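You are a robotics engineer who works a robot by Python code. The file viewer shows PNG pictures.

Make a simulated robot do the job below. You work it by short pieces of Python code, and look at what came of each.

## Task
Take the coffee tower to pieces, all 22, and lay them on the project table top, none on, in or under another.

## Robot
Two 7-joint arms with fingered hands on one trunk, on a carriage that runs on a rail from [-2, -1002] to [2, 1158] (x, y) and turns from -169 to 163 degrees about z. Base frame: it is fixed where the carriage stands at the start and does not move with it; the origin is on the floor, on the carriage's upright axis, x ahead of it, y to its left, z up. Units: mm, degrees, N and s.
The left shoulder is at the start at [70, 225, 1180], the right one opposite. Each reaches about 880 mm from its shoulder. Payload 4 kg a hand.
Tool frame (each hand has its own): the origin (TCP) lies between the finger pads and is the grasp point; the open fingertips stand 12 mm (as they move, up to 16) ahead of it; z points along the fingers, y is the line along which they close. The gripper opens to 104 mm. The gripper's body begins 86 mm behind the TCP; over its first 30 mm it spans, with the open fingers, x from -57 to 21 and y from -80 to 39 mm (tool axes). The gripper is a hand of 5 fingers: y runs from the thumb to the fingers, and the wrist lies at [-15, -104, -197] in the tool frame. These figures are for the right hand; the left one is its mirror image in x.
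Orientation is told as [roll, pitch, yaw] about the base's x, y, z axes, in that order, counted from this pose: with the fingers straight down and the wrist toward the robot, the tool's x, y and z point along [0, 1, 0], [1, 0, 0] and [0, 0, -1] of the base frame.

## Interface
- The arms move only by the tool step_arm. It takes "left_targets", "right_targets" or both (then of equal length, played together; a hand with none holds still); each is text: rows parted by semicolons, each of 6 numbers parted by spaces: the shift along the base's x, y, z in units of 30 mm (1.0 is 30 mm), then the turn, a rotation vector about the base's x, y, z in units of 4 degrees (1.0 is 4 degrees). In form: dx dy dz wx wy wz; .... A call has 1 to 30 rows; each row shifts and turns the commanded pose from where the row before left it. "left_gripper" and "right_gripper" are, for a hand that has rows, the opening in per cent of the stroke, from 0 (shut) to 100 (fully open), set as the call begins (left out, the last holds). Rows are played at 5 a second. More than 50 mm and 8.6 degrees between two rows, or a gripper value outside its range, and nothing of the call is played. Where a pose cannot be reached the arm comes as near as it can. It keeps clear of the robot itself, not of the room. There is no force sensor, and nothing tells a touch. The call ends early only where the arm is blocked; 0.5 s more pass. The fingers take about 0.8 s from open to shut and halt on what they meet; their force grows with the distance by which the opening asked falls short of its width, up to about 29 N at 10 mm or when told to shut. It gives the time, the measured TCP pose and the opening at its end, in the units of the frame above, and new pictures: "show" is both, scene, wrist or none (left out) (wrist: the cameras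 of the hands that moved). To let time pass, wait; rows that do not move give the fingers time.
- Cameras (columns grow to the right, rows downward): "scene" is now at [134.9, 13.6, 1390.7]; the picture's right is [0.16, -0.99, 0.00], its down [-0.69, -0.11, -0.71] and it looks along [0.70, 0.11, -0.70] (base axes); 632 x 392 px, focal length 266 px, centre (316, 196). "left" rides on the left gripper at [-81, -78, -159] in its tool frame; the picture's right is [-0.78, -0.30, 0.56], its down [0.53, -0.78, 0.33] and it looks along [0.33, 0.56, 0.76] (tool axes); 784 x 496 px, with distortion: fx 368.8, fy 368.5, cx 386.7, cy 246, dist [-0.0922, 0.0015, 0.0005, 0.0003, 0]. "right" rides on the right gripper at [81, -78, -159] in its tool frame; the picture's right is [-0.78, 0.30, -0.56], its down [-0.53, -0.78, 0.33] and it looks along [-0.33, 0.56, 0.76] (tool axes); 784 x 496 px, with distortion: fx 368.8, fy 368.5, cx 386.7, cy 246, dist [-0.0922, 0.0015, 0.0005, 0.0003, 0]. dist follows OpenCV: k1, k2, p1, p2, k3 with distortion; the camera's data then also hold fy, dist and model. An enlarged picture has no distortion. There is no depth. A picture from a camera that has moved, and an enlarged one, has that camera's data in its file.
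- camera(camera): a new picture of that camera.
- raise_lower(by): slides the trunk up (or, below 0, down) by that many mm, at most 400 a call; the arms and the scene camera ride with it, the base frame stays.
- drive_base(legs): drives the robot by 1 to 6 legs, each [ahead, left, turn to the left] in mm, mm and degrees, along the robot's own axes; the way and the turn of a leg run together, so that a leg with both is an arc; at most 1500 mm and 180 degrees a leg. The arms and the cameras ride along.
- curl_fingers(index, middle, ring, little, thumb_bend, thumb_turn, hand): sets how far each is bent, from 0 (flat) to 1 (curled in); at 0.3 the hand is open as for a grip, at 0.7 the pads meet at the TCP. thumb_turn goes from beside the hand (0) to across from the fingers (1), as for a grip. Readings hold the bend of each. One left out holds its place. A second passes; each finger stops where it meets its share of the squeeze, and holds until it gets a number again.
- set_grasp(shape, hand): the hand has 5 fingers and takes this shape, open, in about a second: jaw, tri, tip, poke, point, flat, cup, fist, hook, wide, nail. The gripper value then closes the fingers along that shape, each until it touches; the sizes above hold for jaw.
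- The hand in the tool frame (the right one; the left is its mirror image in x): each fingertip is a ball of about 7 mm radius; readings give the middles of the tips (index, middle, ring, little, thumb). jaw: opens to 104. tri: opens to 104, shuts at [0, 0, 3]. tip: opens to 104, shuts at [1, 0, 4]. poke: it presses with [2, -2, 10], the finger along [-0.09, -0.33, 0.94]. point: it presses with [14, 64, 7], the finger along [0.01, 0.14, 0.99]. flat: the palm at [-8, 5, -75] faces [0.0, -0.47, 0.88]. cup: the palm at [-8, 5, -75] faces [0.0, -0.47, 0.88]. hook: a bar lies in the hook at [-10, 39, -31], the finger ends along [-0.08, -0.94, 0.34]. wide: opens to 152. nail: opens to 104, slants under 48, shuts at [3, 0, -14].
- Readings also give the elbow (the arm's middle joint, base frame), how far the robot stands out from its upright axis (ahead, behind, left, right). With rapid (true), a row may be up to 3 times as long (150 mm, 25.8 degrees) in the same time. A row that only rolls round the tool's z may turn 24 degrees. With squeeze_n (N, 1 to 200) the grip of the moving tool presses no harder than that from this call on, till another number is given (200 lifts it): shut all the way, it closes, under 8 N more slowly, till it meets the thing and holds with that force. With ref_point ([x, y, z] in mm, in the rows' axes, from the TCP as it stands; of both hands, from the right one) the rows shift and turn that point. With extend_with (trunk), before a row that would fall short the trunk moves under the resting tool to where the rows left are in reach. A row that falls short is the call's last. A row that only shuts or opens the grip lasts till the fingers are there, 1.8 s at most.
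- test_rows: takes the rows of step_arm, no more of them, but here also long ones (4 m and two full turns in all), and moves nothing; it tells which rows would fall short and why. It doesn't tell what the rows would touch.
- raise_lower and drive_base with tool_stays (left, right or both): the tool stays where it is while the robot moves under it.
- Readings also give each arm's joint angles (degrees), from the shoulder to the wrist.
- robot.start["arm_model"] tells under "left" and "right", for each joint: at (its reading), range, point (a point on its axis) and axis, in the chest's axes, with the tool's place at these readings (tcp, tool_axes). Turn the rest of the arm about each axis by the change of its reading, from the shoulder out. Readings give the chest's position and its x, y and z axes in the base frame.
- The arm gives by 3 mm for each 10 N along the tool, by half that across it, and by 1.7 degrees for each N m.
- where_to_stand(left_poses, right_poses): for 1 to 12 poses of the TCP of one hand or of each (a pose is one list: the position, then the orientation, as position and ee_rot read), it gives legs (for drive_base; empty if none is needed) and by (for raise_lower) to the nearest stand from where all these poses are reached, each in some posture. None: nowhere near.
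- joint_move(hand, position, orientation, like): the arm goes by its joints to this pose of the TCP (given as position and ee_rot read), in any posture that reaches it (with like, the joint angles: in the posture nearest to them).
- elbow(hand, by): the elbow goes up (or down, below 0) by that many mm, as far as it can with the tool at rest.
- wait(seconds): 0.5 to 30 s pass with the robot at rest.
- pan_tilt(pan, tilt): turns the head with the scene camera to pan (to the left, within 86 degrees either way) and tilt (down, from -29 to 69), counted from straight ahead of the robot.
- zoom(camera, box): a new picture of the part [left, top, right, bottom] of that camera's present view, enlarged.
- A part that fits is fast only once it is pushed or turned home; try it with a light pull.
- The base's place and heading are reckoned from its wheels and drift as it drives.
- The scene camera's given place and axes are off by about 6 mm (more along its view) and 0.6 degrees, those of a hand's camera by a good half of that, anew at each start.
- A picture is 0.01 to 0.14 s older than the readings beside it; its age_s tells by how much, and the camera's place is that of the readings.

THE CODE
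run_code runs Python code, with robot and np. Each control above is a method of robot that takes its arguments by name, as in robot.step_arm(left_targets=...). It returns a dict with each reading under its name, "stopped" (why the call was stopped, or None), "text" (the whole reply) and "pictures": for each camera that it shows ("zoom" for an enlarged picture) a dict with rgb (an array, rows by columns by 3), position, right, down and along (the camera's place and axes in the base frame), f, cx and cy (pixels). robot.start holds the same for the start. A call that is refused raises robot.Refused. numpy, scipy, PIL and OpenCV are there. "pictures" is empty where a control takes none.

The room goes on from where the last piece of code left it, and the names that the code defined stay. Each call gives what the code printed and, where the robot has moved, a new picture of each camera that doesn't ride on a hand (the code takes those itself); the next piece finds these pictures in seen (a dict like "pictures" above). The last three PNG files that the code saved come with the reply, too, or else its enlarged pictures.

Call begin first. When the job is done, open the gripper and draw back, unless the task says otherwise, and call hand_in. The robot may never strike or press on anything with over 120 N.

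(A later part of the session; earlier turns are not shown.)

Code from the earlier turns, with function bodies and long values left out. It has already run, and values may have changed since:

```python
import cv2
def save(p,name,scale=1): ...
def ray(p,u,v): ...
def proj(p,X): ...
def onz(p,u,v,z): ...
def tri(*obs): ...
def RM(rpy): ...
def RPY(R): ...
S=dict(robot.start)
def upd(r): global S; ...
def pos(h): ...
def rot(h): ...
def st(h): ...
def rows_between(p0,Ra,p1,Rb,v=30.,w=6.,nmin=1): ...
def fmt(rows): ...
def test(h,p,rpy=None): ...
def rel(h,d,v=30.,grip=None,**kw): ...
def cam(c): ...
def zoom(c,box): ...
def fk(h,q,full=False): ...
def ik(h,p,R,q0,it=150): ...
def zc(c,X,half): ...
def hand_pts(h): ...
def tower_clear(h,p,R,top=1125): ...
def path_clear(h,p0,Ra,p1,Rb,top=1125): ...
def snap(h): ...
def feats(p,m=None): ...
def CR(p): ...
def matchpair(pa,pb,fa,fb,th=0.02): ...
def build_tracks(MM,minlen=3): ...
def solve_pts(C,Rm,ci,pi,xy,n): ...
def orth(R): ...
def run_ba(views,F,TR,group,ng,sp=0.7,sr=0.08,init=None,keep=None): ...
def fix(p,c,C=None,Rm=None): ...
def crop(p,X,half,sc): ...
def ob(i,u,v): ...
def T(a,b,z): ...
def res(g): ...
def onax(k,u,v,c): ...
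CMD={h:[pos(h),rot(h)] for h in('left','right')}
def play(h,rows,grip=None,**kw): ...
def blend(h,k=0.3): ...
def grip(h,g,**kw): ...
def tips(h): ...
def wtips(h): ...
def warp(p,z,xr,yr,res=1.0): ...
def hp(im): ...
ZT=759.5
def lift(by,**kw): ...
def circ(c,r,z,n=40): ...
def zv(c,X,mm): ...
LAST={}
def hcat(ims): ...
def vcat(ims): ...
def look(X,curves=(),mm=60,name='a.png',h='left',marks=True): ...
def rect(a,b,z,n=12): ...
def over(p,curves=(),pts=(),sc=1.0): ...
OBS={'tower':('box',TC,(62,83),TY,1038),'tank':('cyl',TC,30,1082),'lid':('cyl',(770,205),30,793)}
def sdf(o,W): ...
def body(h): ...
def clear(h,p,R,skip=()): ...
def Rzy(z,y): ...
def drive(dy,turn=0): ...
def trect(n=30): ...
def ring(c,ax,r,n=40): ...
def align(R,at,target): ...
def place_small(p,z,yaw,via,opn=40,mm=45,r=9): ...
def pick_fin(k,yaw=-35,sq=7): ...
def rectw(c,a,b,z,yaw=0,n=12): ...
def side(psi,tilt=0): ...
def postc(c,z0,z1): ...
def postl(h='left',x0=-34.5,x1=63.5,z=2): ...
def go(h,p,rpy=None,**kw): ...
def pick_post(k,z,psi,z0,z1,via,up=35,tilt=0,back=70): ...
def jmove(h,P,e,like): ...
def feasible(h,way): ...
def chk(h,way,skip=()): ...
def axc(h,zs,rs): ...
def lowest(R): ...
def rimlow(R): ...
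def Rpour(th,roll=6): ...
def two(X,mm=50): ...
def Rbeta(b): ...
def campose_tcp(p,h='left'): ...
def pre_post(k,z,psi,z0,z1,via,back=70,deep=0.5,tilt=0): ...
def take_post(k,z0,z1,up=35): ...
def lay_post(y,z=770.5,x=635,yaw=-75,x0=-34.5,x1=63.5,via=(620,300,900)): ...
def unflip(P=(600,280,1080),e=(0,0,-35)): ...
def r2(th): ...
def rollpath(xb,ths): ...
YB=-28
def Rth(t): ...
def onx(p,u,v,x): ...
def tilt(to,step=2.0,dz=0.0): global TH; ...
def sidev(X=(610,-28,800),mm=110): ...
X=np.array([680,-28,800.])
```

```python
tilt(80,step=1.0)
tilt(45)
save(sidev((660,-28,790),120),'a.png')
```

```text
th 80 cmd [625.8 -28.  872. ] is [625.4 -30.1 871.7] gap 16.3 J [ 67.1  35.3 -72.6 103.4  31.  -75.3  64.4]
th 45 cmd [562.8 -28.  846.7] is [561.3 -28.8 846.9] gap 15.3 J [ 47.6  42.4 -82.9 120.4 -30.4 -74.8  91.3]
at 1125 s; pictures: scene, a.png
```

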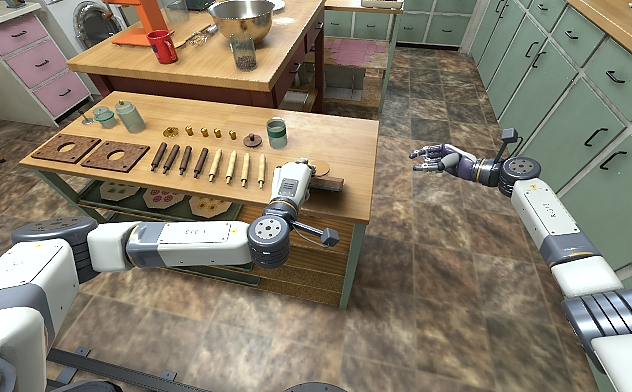

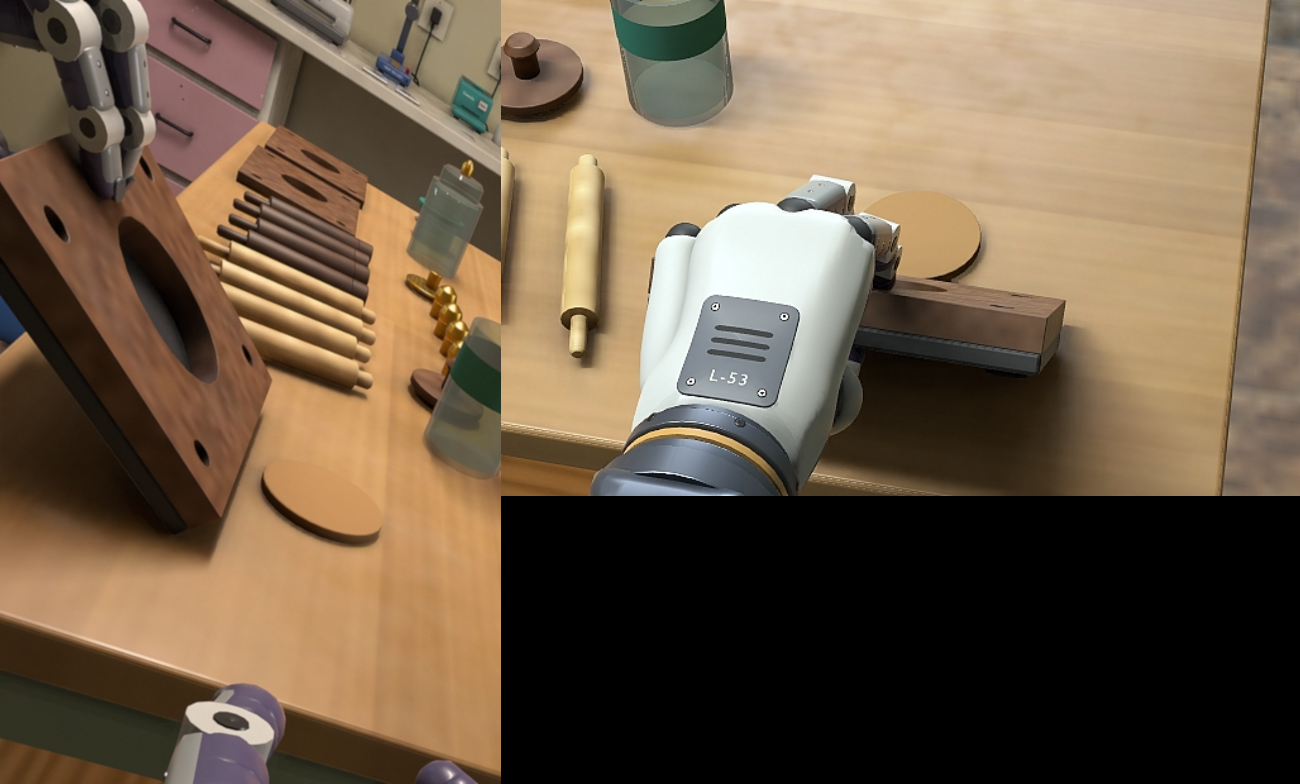

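```python
tilt(15)
tilt(3,step=1.0)
tilt(-1.5,step=0.5)
save(sidev((600,-28,780),120),'a.png')
```

```text
th 15 cmd [528.5 -28.  801.4] is [529.  -29.5 800.5] gap 17.1 J [ 35.8  36.8 -92.9 100.6 -79.1 -85.  117.1]
th 3 cmd [521.9 -28.  780.2] is [521.8 -29.1 781.4] gap 15.4 J [ 33.3  31.1 -94.3  85.7 -91.4 -93.3 126.7]
th -1.5 cmd [520.6 -28.  771.9] is [521.3 -29.5 772.9] gap 14.7 J [ 32.6  28.5 -94.4  79.5 -94.8 -96.7 129.9]
at 1133 s; pictures: scene, a.png
```

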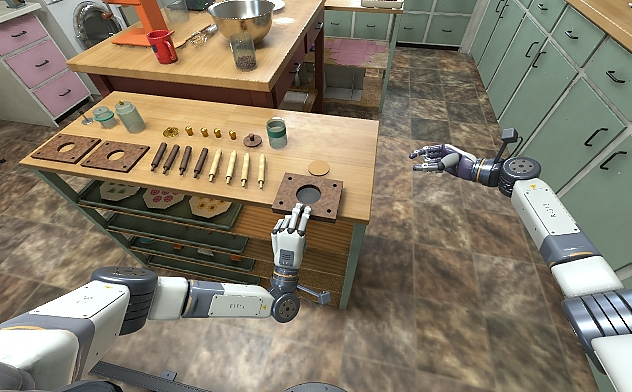

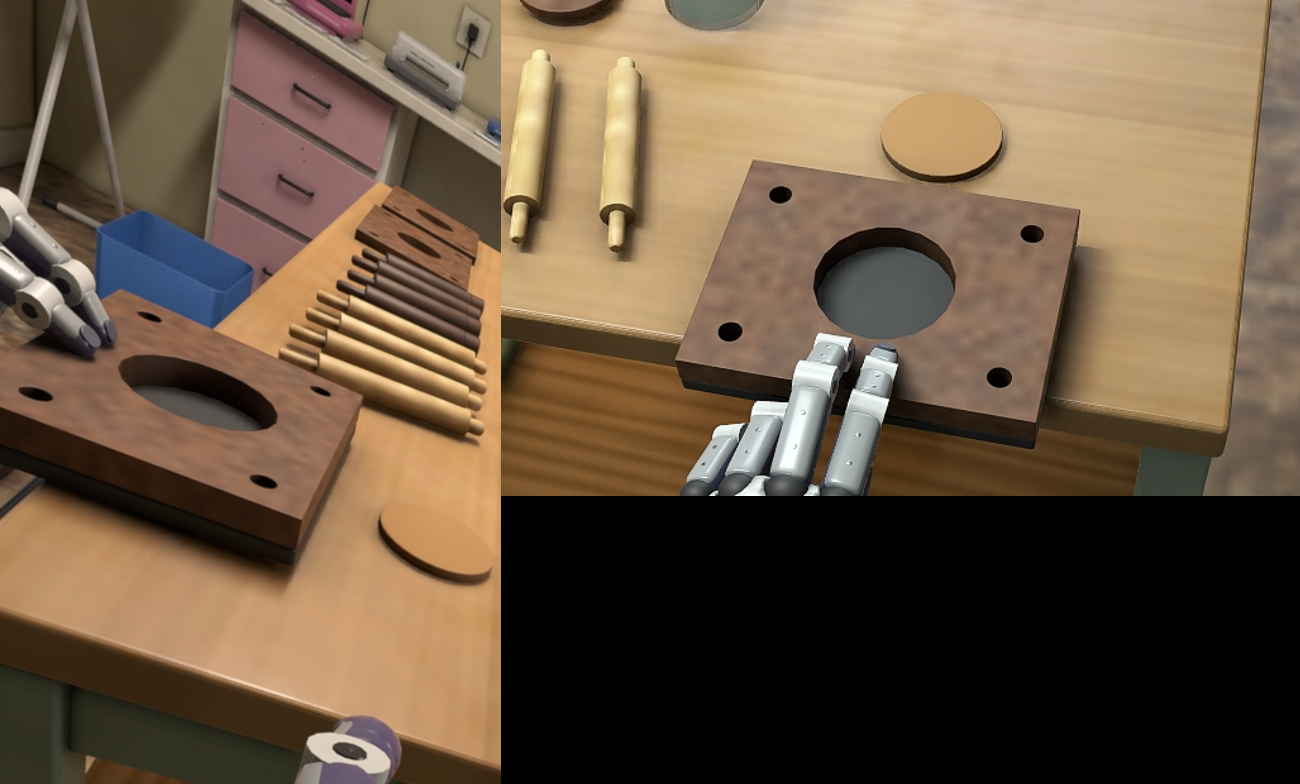

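```python
c=cam('left');print(np.round(c['position']));print(np.round(wtips('left'),1) if callable(wtips) else '')
z=zv('left',(530,-28,760),110)
save(hcat([c['rgb'],z['rgb']]),'a.png')
```

```text
[ 364. -110.  691.]
[[524.6 -37.1 786.9]
 [524.1 -18.  789.2]
 [455.2  -3.4 767. ]
 [449.1   9.2 766.9]
 [524.1 -28.4 754.7]]
at 1133 s; pictures: a.png
```

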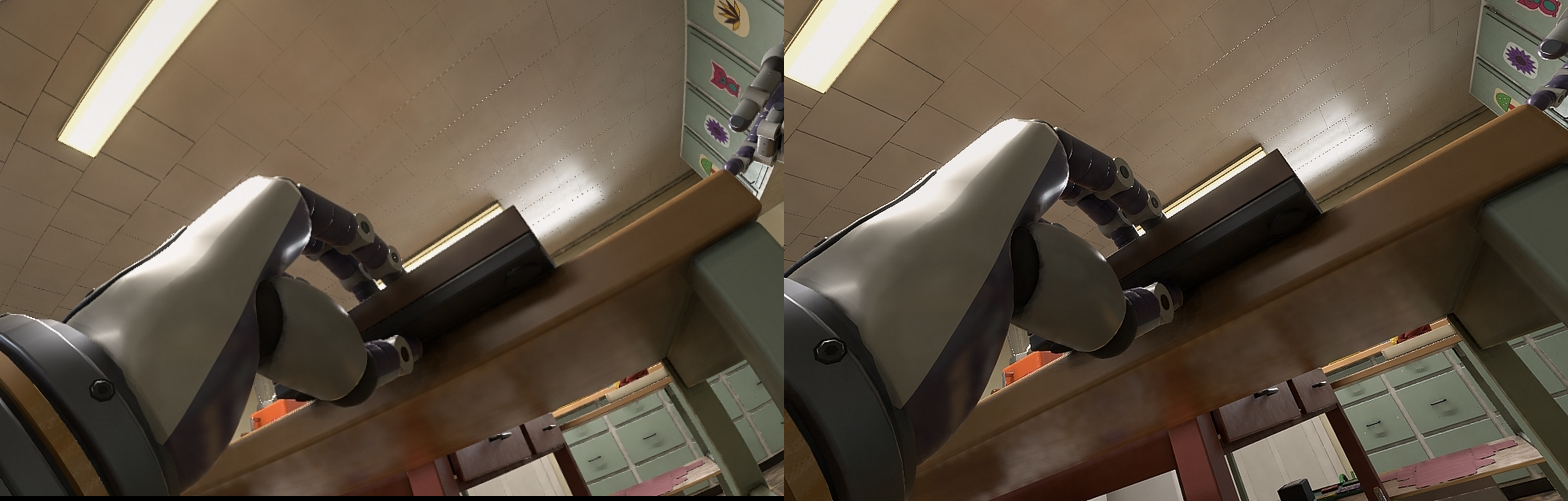

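```python
z=zv('left',(525,-85,760),40)
g=(255*(z['rgb']/255.)**0.45).astype(np.uint8);z2=dict(z);z2['rgb']=g
edge=np.c_[np.full(60,540.),np.linspace(-192,60,60),np.full(60,ZT)]
a=over(z2,[edge,rectw((572,-27),62.5,82.5,763,0,25)])
s=zv('scene',(620,-28,770),120);LAST['s']=s
b=over(s,[edge,rectw((572,-27),62.5,82.5,785.5,0,25),circ((697,-40),31.5,765.5)],sc=1.6)
save(vcat([a,b]),'a.png')
```

```text
at 1133 s; pictures: a.png
```

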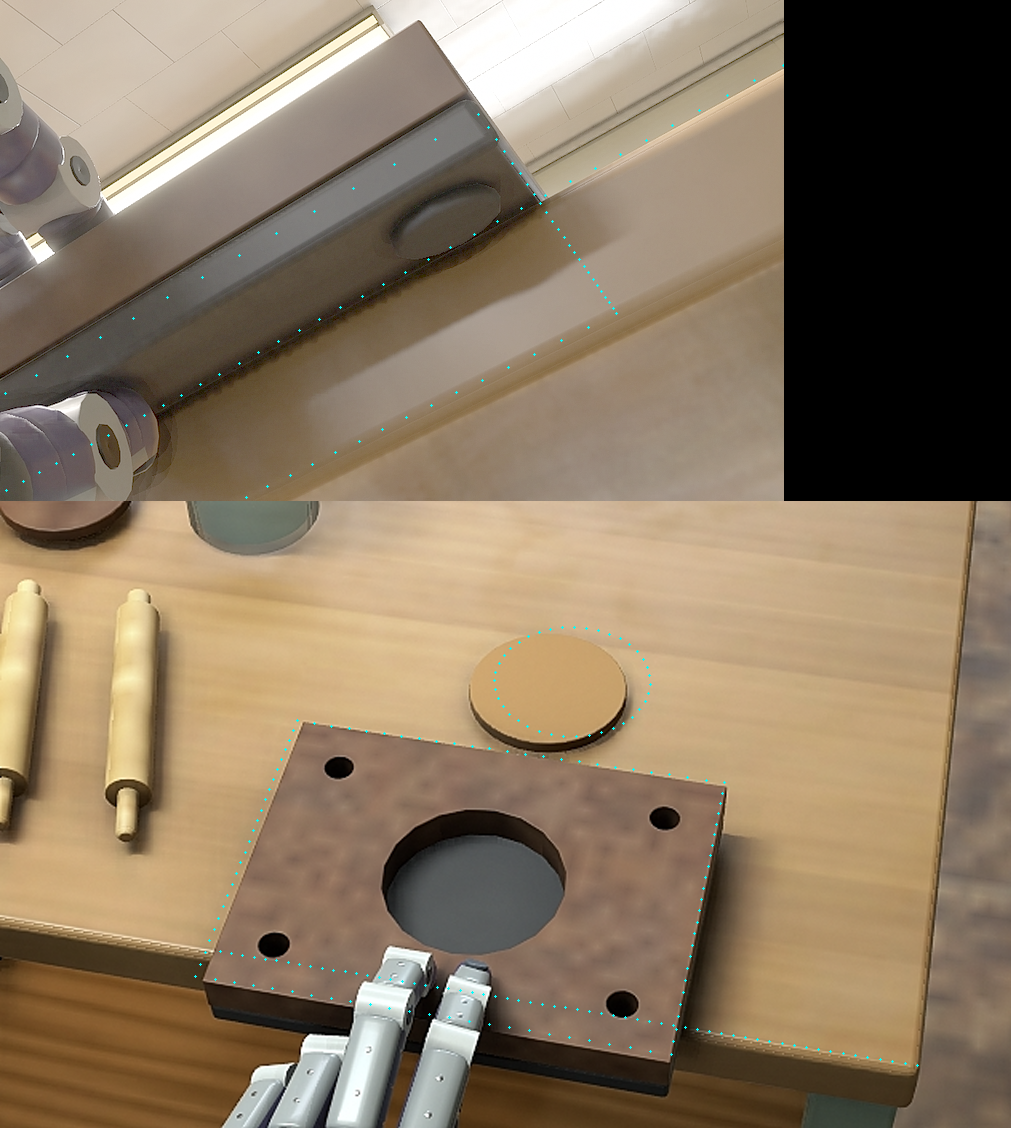

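```python
for zz in (756,757,758.5):
    print(zz,[np.round(onz(z,u,v,zz)[:2],1).tolist() for u,v in [(460,243),(437,207),(499,195),(398,251)]])
print('table edge',[np.round(onz(z,u,v,ZT)[:2],1).tolist() for u,v in [(543,200),(700,113)]])
print('base front top corner',np.round(onz(z,422,20,783),1),np.round(onz(z,200,146,783),1))
s=LAST['s']
print('coaster',[np.round(onz(s,u/1.6,(v-501)/1.6,765.5)[:2],1).tolist() for u,v in [(470,688),(627,690),(548,634),(548,743)]])
print('base',[np.round(onz(s,u/1.6,(v-501)/1.6,zz)[:2],1).tolist() for u,v,zz in [(303,722,786),(727,787,786),(674,1062,783),(204,981,783)]])
```

```text
756 [[531.5, -96.1], [514.7, -97.4], [522.1, -105.4], [522.0, -88.3]]
757 [[534.1, -95.9], [517.0, -97.2], [524.6, -105.3], [524.5, -88.0]]
758.5 [[538.0, -95.6], [520.5, -96.9], [528.2, -105.2], [528.1, -87.5]]
table edge [[541.5, -110.2], [541.1, -136.5]]
base front top corner [ 511.9 -110.4  783. ] [508.  -70.5 783. ]
coaster [[684.4, -0.7], [695.6, -62.9], [721.6, -25.2], [660.4, -37.6]]
base [[633.6, 52.6], [631.8, -111.1], [508.1, -111.1], [509.5, 52.6]]
at 1133 s; pictures: none, as the robot has not moved
```

```python
tilt(-2.5,step=0.5)
grip('left',36)
rel('left',(-8.5,0,0),v=3)
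print(np.round(wtips('left'),1))
grip('left',0,squeeze_n=12)
robot.wait(seconds=0.5)
st('left');print(np.round(wtips('left'),1))
def under(X=(525,-60,762),mm=55):
    z=zv('left',X,mm);z2=dict(z);z2['rgb']=(255*(z['rgb']/255.)**0.45).astype(np.uint8);LAST['u']=z
    return over(z2,[edge],wtips('left'))
save(hcat([under(),cv2.resize(zv('scene',(600,-28,770),110)['rgb'],None,fx=1.265,fy=1.265)]),'a.png')
```

```text
th -2.5 cmd [520.4 -28.  770.1] is [521.6 -28.5 771.5] gap 14.7 J [ 32.5  27.9 -94.4  77.9 -95.6 -97.4 130.5]
[[513.6 -37.3 797.9]
 [512.  -19.7 798.3]
 [456.6  -3.8 763.1]
 [448.8   7.5 762.2]
 [514.5 -28.6 744.8]]
left p [510.9 -28.6 772.2] rpy [ 178.4  -87.5 -178.4] gap 21.8 J [ 31.7  28.3 -94.7  78.9 -96.3 -98.1 129.9] chest [   0.  -159.  1119.7]
[[514.  -37.6 788.6]
 [512.2 -20.9 789.7]
 [450.6  -3.3 762.3]
 [444.7   8.3 761. ]
 [514.  -28.5 755.2]]
at 1138 s; pictures: scene, a.png
```

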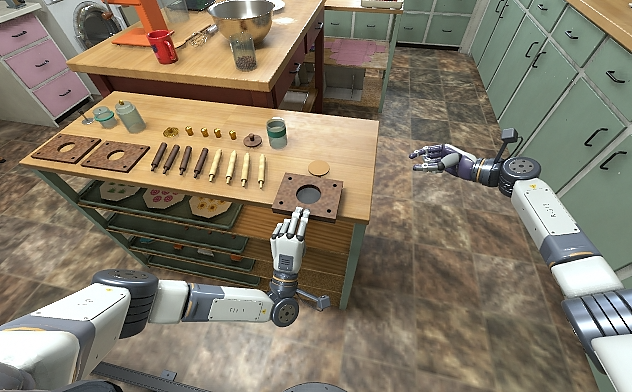

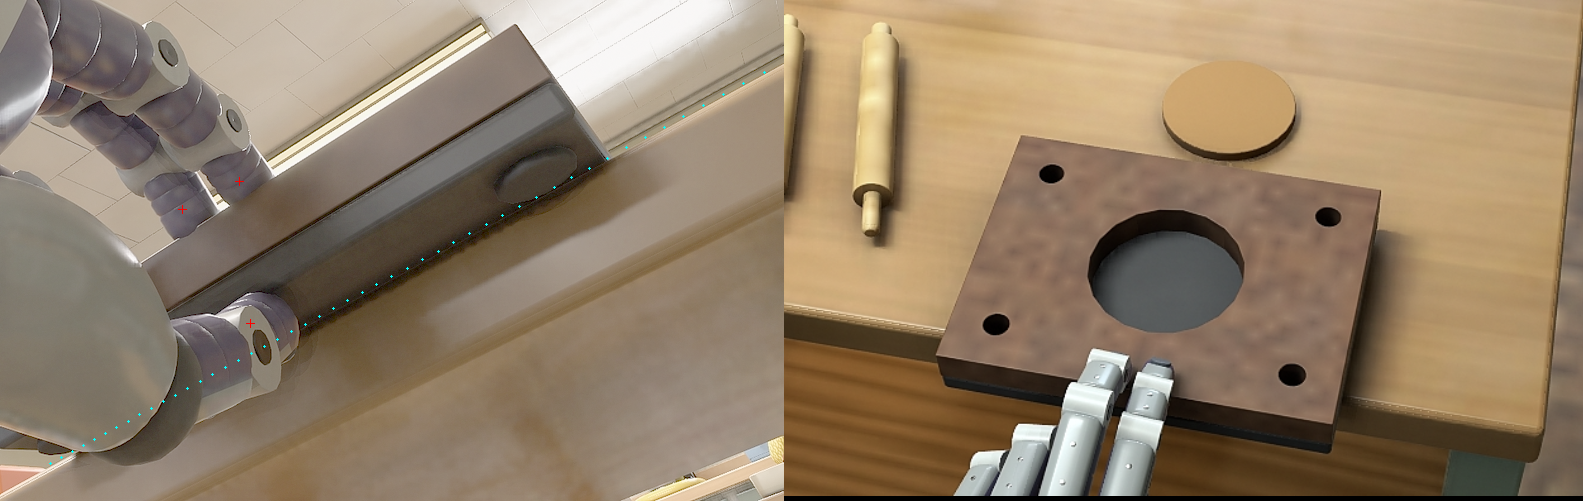

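```python
rel('left',(0,0,7),v=2)
st('left');print(np.round(wtips('left'),1))
save(hcat([under(),cv2.resize(zv('scene',(600,-28,770),110)['rgb'],None,fx=1.265,fy=1.265)]),'a.png')
```

```text
left p [511.4 -28.9 775.9] rpy [ 176.2  -87.9 -176.2] gap 20.1 J [ 32.6  28.9 -95.7  80.3 -95.4 -98.2 129. ] chest [   0.  -159.3 1121.1]
[[513.2 -37.1 791.5]
 [513.2 -20.  791.1]
 [446.6  -4.1 770.2]
 [441.7   8.  768. ]
 [514.9 -29.2 757.5]]
at 1140 s; pictures: scene, a.png
```

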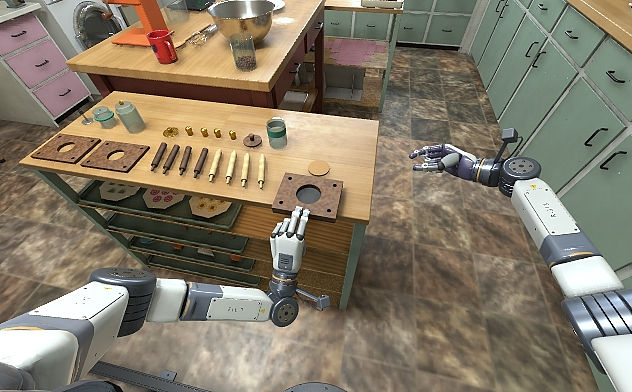

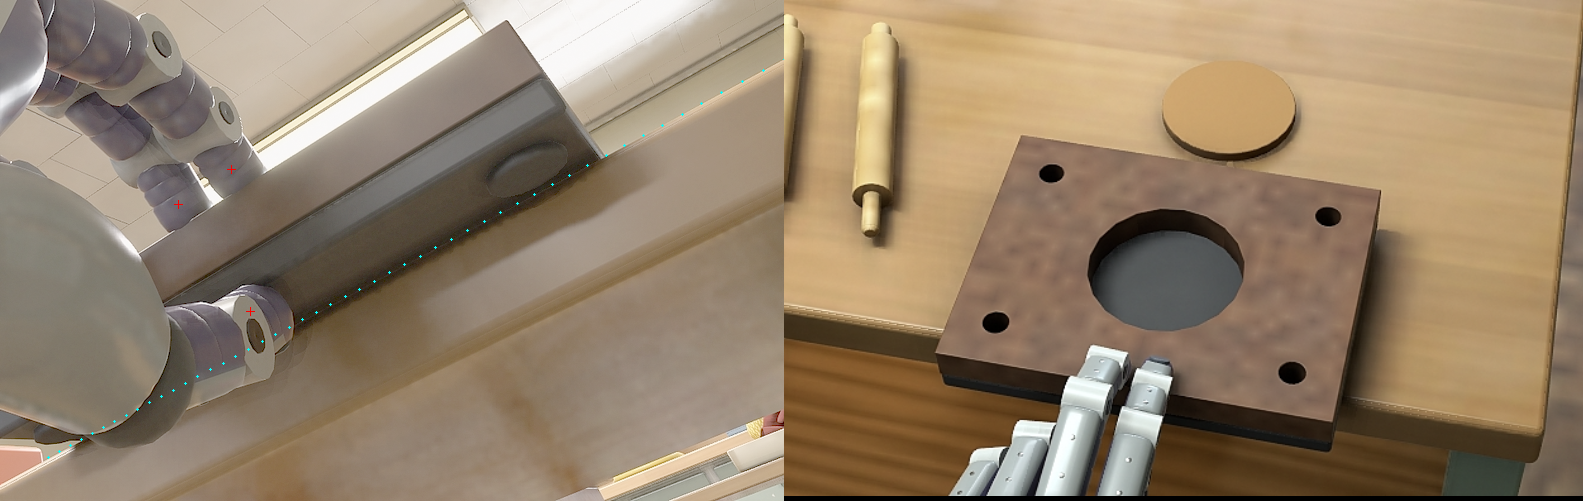

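```python
rel('left',(0,0,3.5),v=2)
print(np.round(wtips('left'),1)[[0,1,4]])
rel('left',(9,0,0),v=2)
st('left');print(np.round(wtips('left'),1)[[0,1,4]])
save(hcat([under(),cv2.resize(zv('scene',(600,-28,770),110)['rgb'],None,fx=1.265,fy=1.265)]),'a.png')
```

```text
[[513.8 -36.3 792.6]
 [513.9 -19.2 792.2]
 [515.4 -28.4 758.6]]
left p [518.2 -28.2 778.3] rpy [ 178.1  -87.9 -178.3] gap 20.2 J [ 33.2  28.8 -95.2  80.1 -94.9 -97.5 129.3] chest [  -0.3 -159.1 1121.1]
[[520.7 -37.3 793.4]
 [520.1 -19.3 793.5]
 [521.7 -28.5 759.9]]
at 1142 s; pictures: scene, a.png
```

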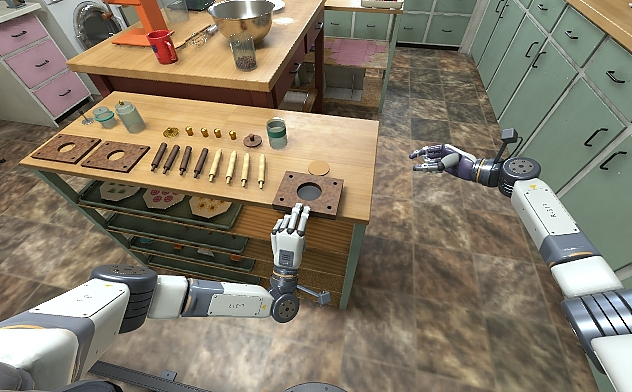

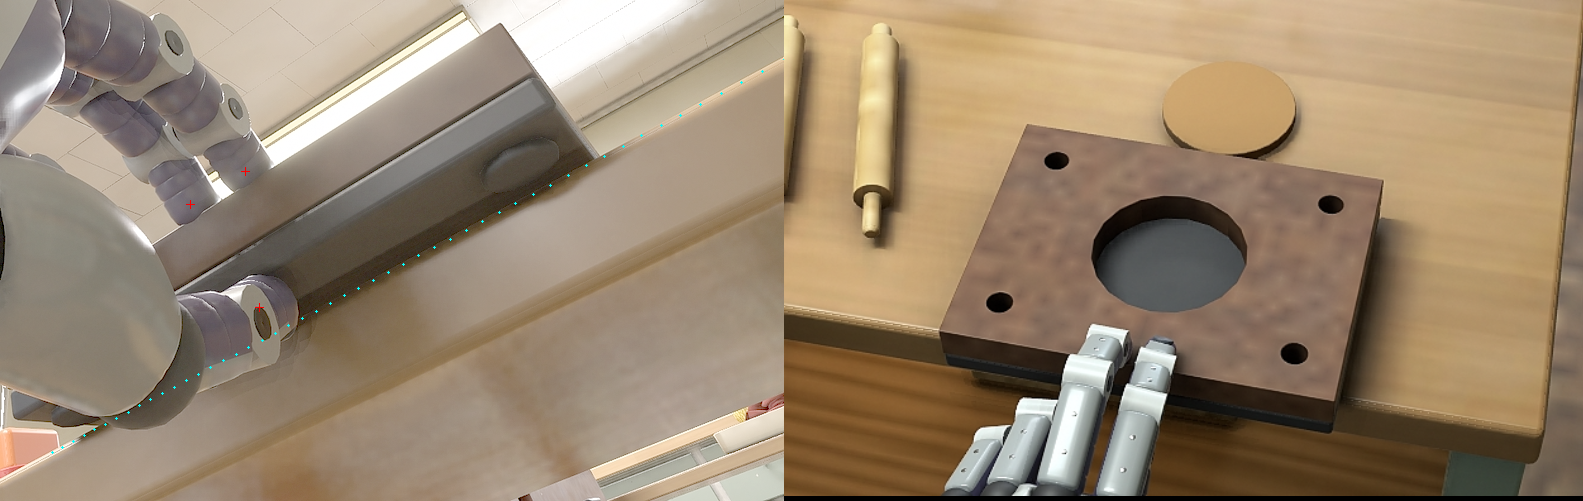

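```python
rel('left',(9.5,0,0),v=2)
st('left');print(np.round(wtips('left'),1)[[0,1,4]])
rel('left',(0,0,-4),v=1.5)
st('left');print(np.round(wtips('left'),1)[[0,1,4]])
save(hcat([under((535,-60,762)),cv2.resize(zv('scene',(600,-28,770),110)['rgb'],None,fx=1.265,fy=1.265)]),'a.png')
```

```text
left p [525.7 -28.8 779.5] rpy [-179.3  -87.9  179. ] gap 21.0 J [ 33.6  28.2 -94.9  78.8 -94.5 -96.9 130.2] chest [  -0.6 -159.3 1120.6]
[[528.1 -36.9 795.5]
 [529.3 -20.7 795. ]
 [528.9 -28.9 761.1]]
left p [525.6 -28.3 776.2] rpy [-178.8  -87.7  178.4] gap 21.5 J [ 33.4  27.9 -94.8  78.  -94.7 -97.1 130.7] chest [  -0.6 -159.4 1120.6]
[[528.3 -36.5 792.5]
 [528.  -20.5 793.1]
 [527.8 -28.6 758.2]]
at 1144 s; pictures: scene, a.png
```

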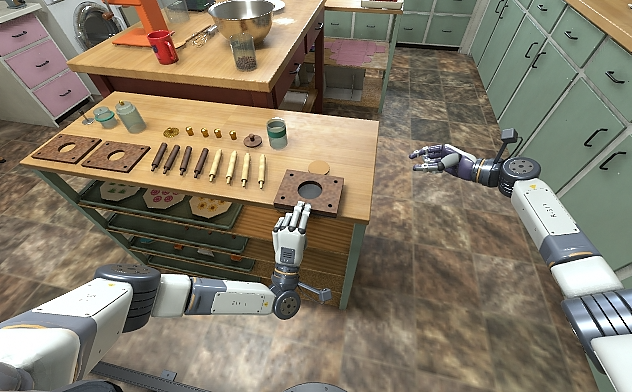

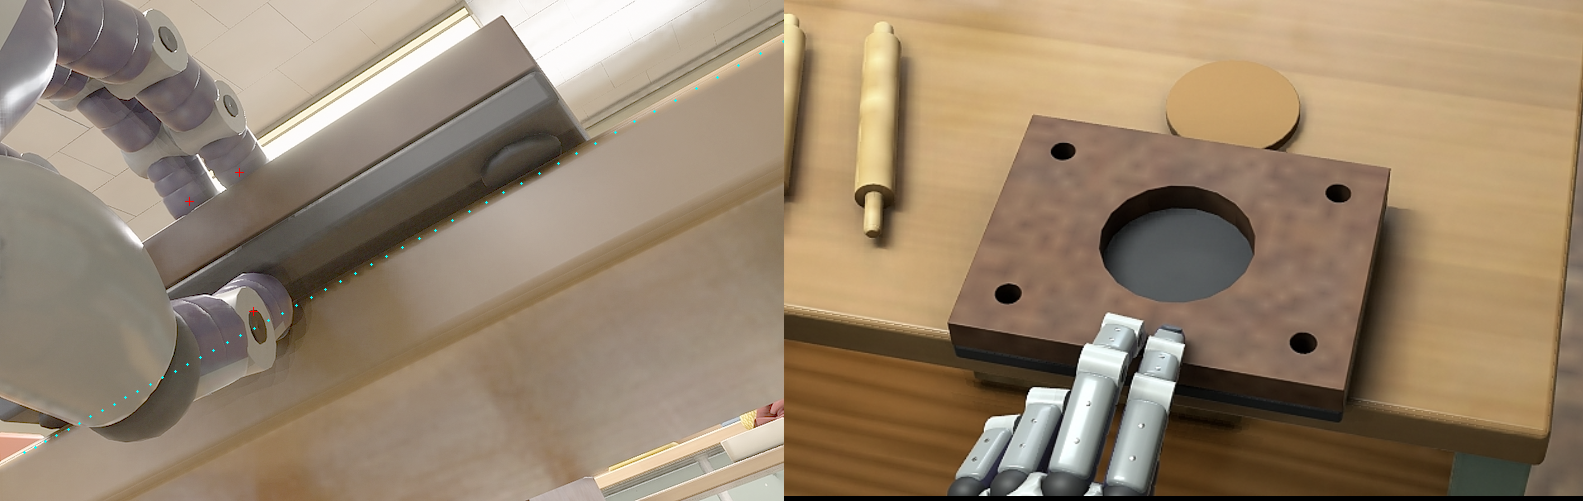

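```python
rel('left',(0,0,-2),v=1.5)
grip('left',34)
print(np.round(wtips('left'),1)[[0,1,4]])
rel('left',(-30,0,0),v=6)
st('left');print(np.round(wtips('left'),1)[[0,1,4]])
save(hcat([under((535,-40,762),80),cv2.resize(zv('scene',(600,-28,770),110)['rgb'],None,fx=1.265,fy=1.265)]),'a.png')
```

```text
[[527.5 -36.8 803. ]
 [527.5 -19.6 803.8]
 [527.9 -27.5 754.4]]
left p [498.7 -27.9 776. ] rpy [ 178.4  -87.6 -178.6] gap 37.3 J [ 31.3  29.5 -95.4  81.6 -96.8 -98.9 128.2] chest [  -0.8 -160.8 1120.1]
[[501.5 -37.1 801.4]
 [501.6 -19.9 801.3]
 [502.4 -27.6 750.4]]
at 1147 s; pictures: scene, a.png
```

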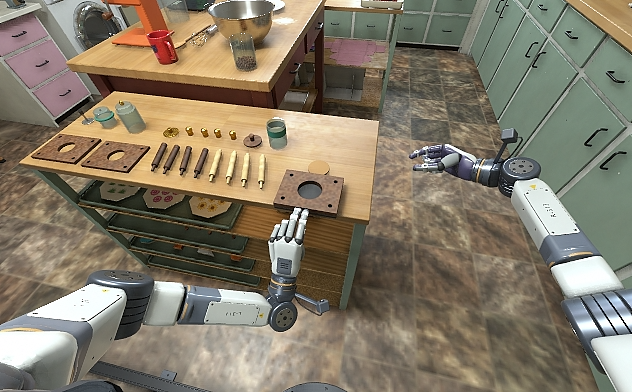

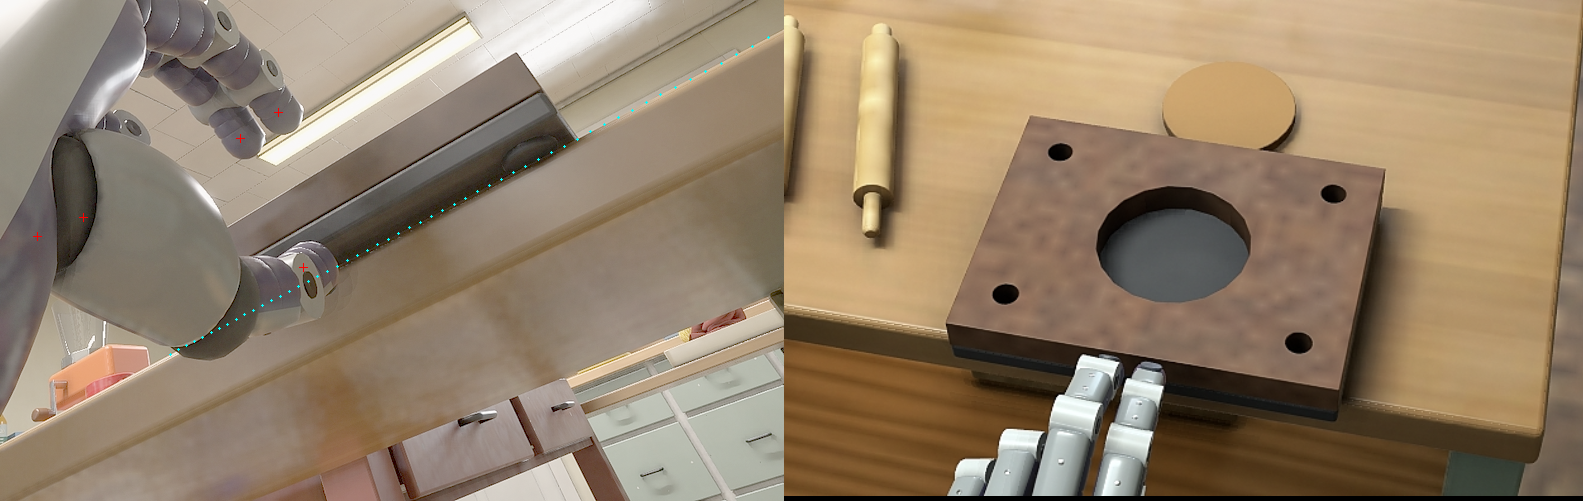

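```python
print(list(OBS.keys()) if isinstance(OBS,dict) else OBS)
print(OBS.get('base'))
way=[((470,YB,840),(0,-65,0)),((510,YB,900),(0,-25,0)),((620,-30,910),(0,0,-40)),((691,-31,860),(0,0,-85)),((691,-31,790),(0,0,-85)),((780,-45,790),(0,0,-85))]
chk('left',way)
```

```text
['tower', 'lid', 'tank', 'f1', 'f2', 'f3', 'f4', 'p1', 'posts', 'shower', 'cup', 'filter', 'p2', 'carafe']
None
[470. -28. 840.] [  0. -65.   0.] clear 74 table ik 0.0 margin 22 [  1.7  36.6 -54.7 122.1 -81.4 -59.   95.3]
[510. -28. 900.] [  0. -25.   0.] clear 132 tower ik 0.0 margin 10 [ 20.9  21.  -33.6 134.1  -6.6 -88.2  37.4]
[620. -30. 910.] [  0.   0. -40.] clear 151 tower ik 0.0 margin 46 [ 68.4  35.7 -60.5  91.6  68.  -69.4   6.9]
[691. -31. 860.] [  0.   0. -85.] clear 114 tower ik 0.0 margin 34 [ 75.2  14.  -58.8  36.8  94.2 -81.1 -70.9]
[691. -31. 790.] [  0.   0. -85.] clear 51 tower ik 0.0 margin 27 [ 70.2  10.  -54.3  28.5  89.3 -77.8 -78.8]
[780. -45. 790.] [  0.   0. -85.] clear 51 tower ik 72.7 margin 0 [ 78.1  -2.5 -50.9   2.   85.9 -76.1 -91.3]
left hand would fall short: row 15, 16 (row 15: the arm is stretched; short by 31.0 mm and 0.0 degrees; no clear posture reaches the last pose from here; with extend_with the robot looks for a place from which the rows are in reach)
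left fingertips at the last pose, as now bent (base frame): [[773.0, -71.0, 787.0], [790.0, -69.0, 787.0], [804.0, -36.0, 846.0], [815.0, -34.0, 852.0], [778.0, -19.0,
Traceback (most recent call last):
  File "code147", line 4, in <module>
    chk('left',way)
    ~~~^^^^^^^^^^^^
  File "code60", line 11, in chk
    _chk(h,way,skip);feasible(h,way)
                     ~~~~~~~~^^^^^^^
  File "code60", line 8, in feasible
    if not t.startswith('every row'): print(t[:400]);raise RuntimeError('not in reach')
                                                     ^^^^^^^^^^^^^^^^^^^^^^^^^^^^^^^^^^
RuntimeError: not in reach
at 1147 s; pictures: scene
```

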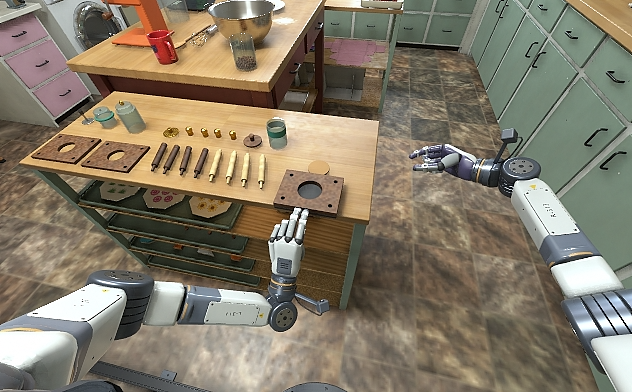

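```python
way=[((470,YB,840),(0,-65,0)),((510,YB,900),(0,-25,0)),((620,-30,910),(0,0,-40)),((691,-31,860),(0,0,-80)),((691,-31,773),(0,0,-80)),((765,-31,773),(0,0,-45)),((765,-31,860),(0,0,-45))]
chk('left',way,skip=('tower',))
for P,e in way[:4]: go('left',P,e,v=25,w=5)
robot.set_grasp(shape='tri',hand='left');grip('left',80)
st('left');print(np.round(wtips('left'),1))
look((691,-31,765),[circ((691,-31.5),31.5,765.5),rectw((586,-29),62.5,82.5,786,0,25)],mm=90)
```

```text
[470. -28. 840.] [  0. -65.   0.] clear 74 table ik 0.0 margin 22 [  1.7  36.6 -54.7 122.1 -81.4 -59.   95.3]
[510. -28. 900.] [  0. -25.   0.] clear 138 table ik 0.0 margin 10 [ 20.9  21.  -33.6 134.1  -6.6 -88.2  37.4]
[620. -30. 910.] [  0.   0. -40.] clear 175 table ik 0.0 margin 46 [ 68.4  35.7 -60.5  91.6  68.  -69.4   6.9]
[691. -31. 860.] [  0.   0. -80.] clear 128 carafe ik 0.0 margin 37 [ 73.8  16.5 -59.   42.4  93.  -77.9 -63.8]
[691. -31. 773.] [  0.   0. -80.] clear 46 table ik 0.0 margin 31 [ 67.3  11.7 -54.1  32.9  87.9 -73.6 -73.2]
[765. -31. 773.] [  0.   0. -45.] clear 46 table ik 0.0 margin 16 [ 71.3   3.6 -50.7  18.   74.8 -54.7 -46.6]
[765. -31. 860.] [  0.   0. -45.] clear 46 table ik 0.0 margin 31 [ 75.1   9.9 -54.2  33.2  74.1 -62.7 -34. ]
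left p [690.7 -32.  861.8] rpy [ -0.1   0.2 -80.2] gap 83.5 J [ 75.5  17.1 -64.   42.7  97.3 -76.3 -63.6] chest [  -0.5 -157.6 1119.8]
[[689.7 -81.6 857.6]
 [708.  -78.  857.9]
 [714.6 -21.2 916.8]
 [724.8 -18.3 922.6]
 [682.4  17.2 858.2]]
at 1158 s; pictures: scene, a.png
```

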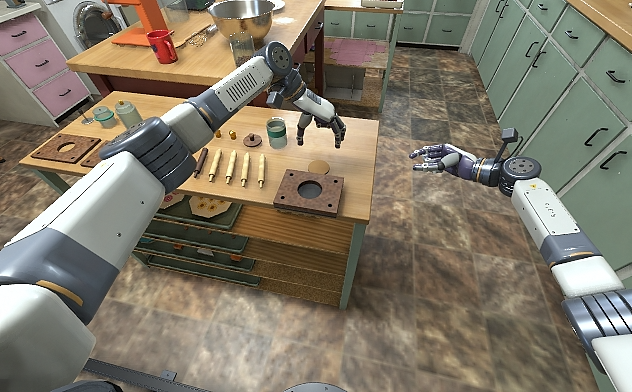

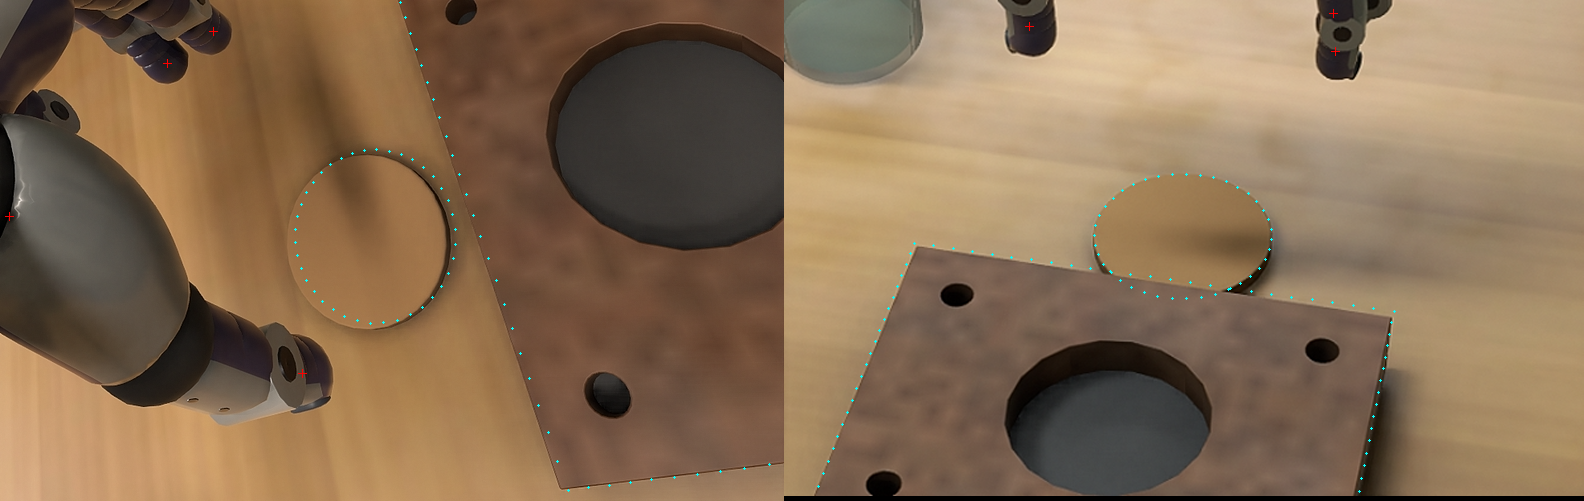

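```python
go('left',(694.3,-29.5,790),(0,0,-80),v=12)
grip('left',70)
st('left');T=wtips('left');print(np.round(T,1)[[0,1,4]])
zlow=T[[0,1,4],2].min()
rel('left',(0,0,768.5-zlow),v=4)
st('left');print(np.round(wtips('left'),1)[[0,1,4]])
a=look((694,-30,765),[circ((694.3,-29.5),31.5,765.5)],mm=60,name=None)
r=zv('right',(694,-30,765),50)['rgb']
save(vcat([a,r]),'a.png')
```

```text
left p [692.6 -28.9 791.1] rpy [ -0.1   0.2 -80.2] gap 72.5 J [ 70.8  13.5 -62.9  34.3  96.  -72.6 -71.6] chest [  -0.5 -157.6 1119.8]
[[690.7 -72.8 787.2]
 [707.7 -70.1 786.2]
 [685.2  14.  788. ]]
left p [693.6 -30.8 771.7] rpy [  0.    0.1 -80.1] gap 73.5 J [ 69.7  12.  -62.3  30.8  95.9 -71.5 -74.4] chest [  -0.5 -157.5 1119.8]
[[691.8 -74.8 767.8]
 [710.  -71.4 768.2]
 [687.   12.7 768.6]]
at 1162 s; pictures: scene, a.png
```

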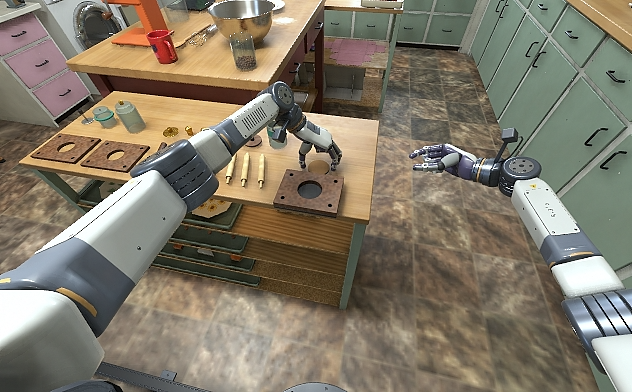

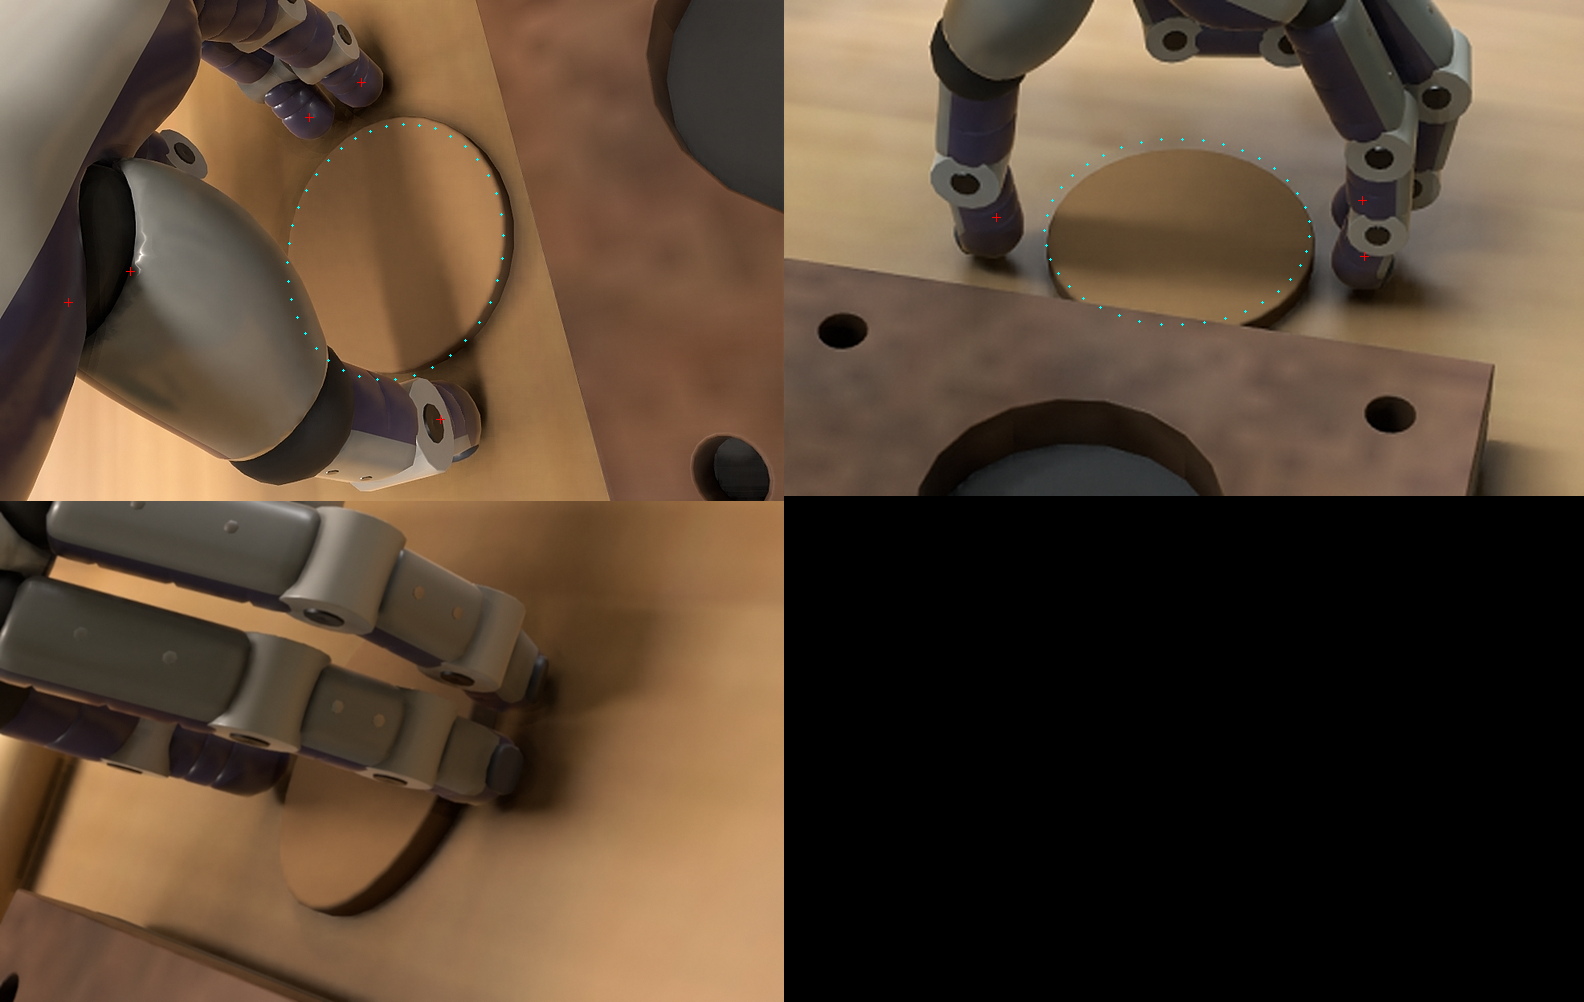

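```python
rel('left',(0,0,-0.7),v=1)
grip('left',62,squeeze_n=5);print(S['left_finger_gap'])
grip('left',52,squeeze_n=5);print(S['left_finger_gap'])
print(np.round(wtips('left'),1)[[0,1,4]])
rel('left',(20,0,0.5),v=4)
st('left');print(np.round(wtips('left'),1)[[0,1,4]])
a=look((714,-30,765),[circ((714,-30),31.5,765.5)],mm=60)
```

```text
65.5
56.3
[[690.9 -66.8 767.6]
 [708.5 -63.7 767.7]
 [687.8   4.7 768.6]]
left p [708.7 -29.7 772.6] rpy [  0.    0.  -80.1] gap 55.1 J [ 76.3  -0.2 -59.1   2.7  96.7 -73.9 -89.2] chest [  -1.1 -160.1 1118.1]
[[705.4 -63.8 769.3]
 [722.9 -61.7 770. ]
 [702.9   6.1 769.3]]
at 1166 s; pictures: scene, a.png
```

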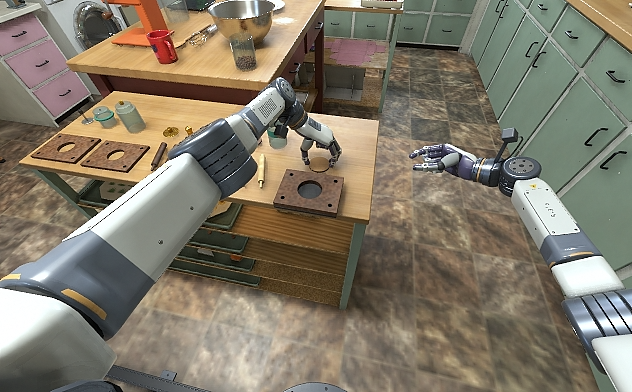

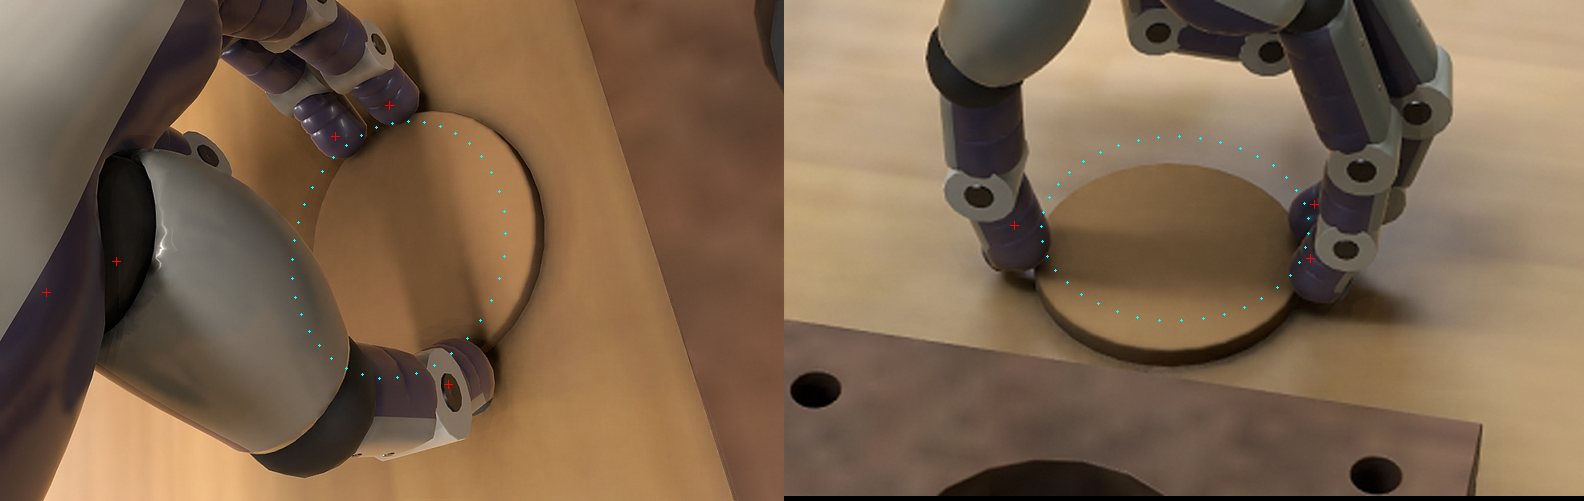

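```python
way=[((715,-30,CMD['left'][0][2]),(0,0,-60)),((757,-30,CMD['left'][0][2]),(0,0,-30))]
print(CMD['left'][0])
chk('left',way,skip=('tower',))
go('left',*way[0],v=4,w=2.5)
st('left');print(np.round(wtips('left'),1)[[0,1,4]])
go('left',*way[1],v=4,w=2.5)
st('left');print(np.round(wtips('left'),1)[[0,1,4]])
a=look((750,-30,765),[circ((755,-30),31.5,765.5)],mm=70)
```

```text
[713.8 -29.4 772.4]
[715.  -30.  772.4] [  0.   0. -60.] clear 46 table ik 946.9 margin 0 [ 170.   -23.   -48.6    2.   102.8 -115.  -172. ]
[757.  -30.  772.4] [  0.   0. -30.] clear 46 table ik 997.4 margin 0 [ 170.   -23.   -74.3    2.    75.1  -96.8 -172. ]
left p [707.9 -30.3 773.5] rpy [  0.1  -0.1 -60. ] gap 54.5 J [ 67.8  18.2 -67.2  45.1  90.5 -57.7 -46.9] chest [  -1.2 -158.8 1120.7]
[[717.7 -63.5 771.2]
 [732.3 -55.5 771. ]
 [690.2   1.6 770.4]]
left p [753.1 -31.2 774.2] rpy [  0.    0.  -29.9] gap 54.5 J [ 70.9  15.5 -75.2  43.8  74.6 -46.2  -6.7] chest [  -1.3 -158.9 1120.4]
[[777.6 -55.  772.1]
 [786.8 -40.8 771.6]
 [722.  -13.5 771.5]]
at 1171 s; pictures: scene, a.png
```

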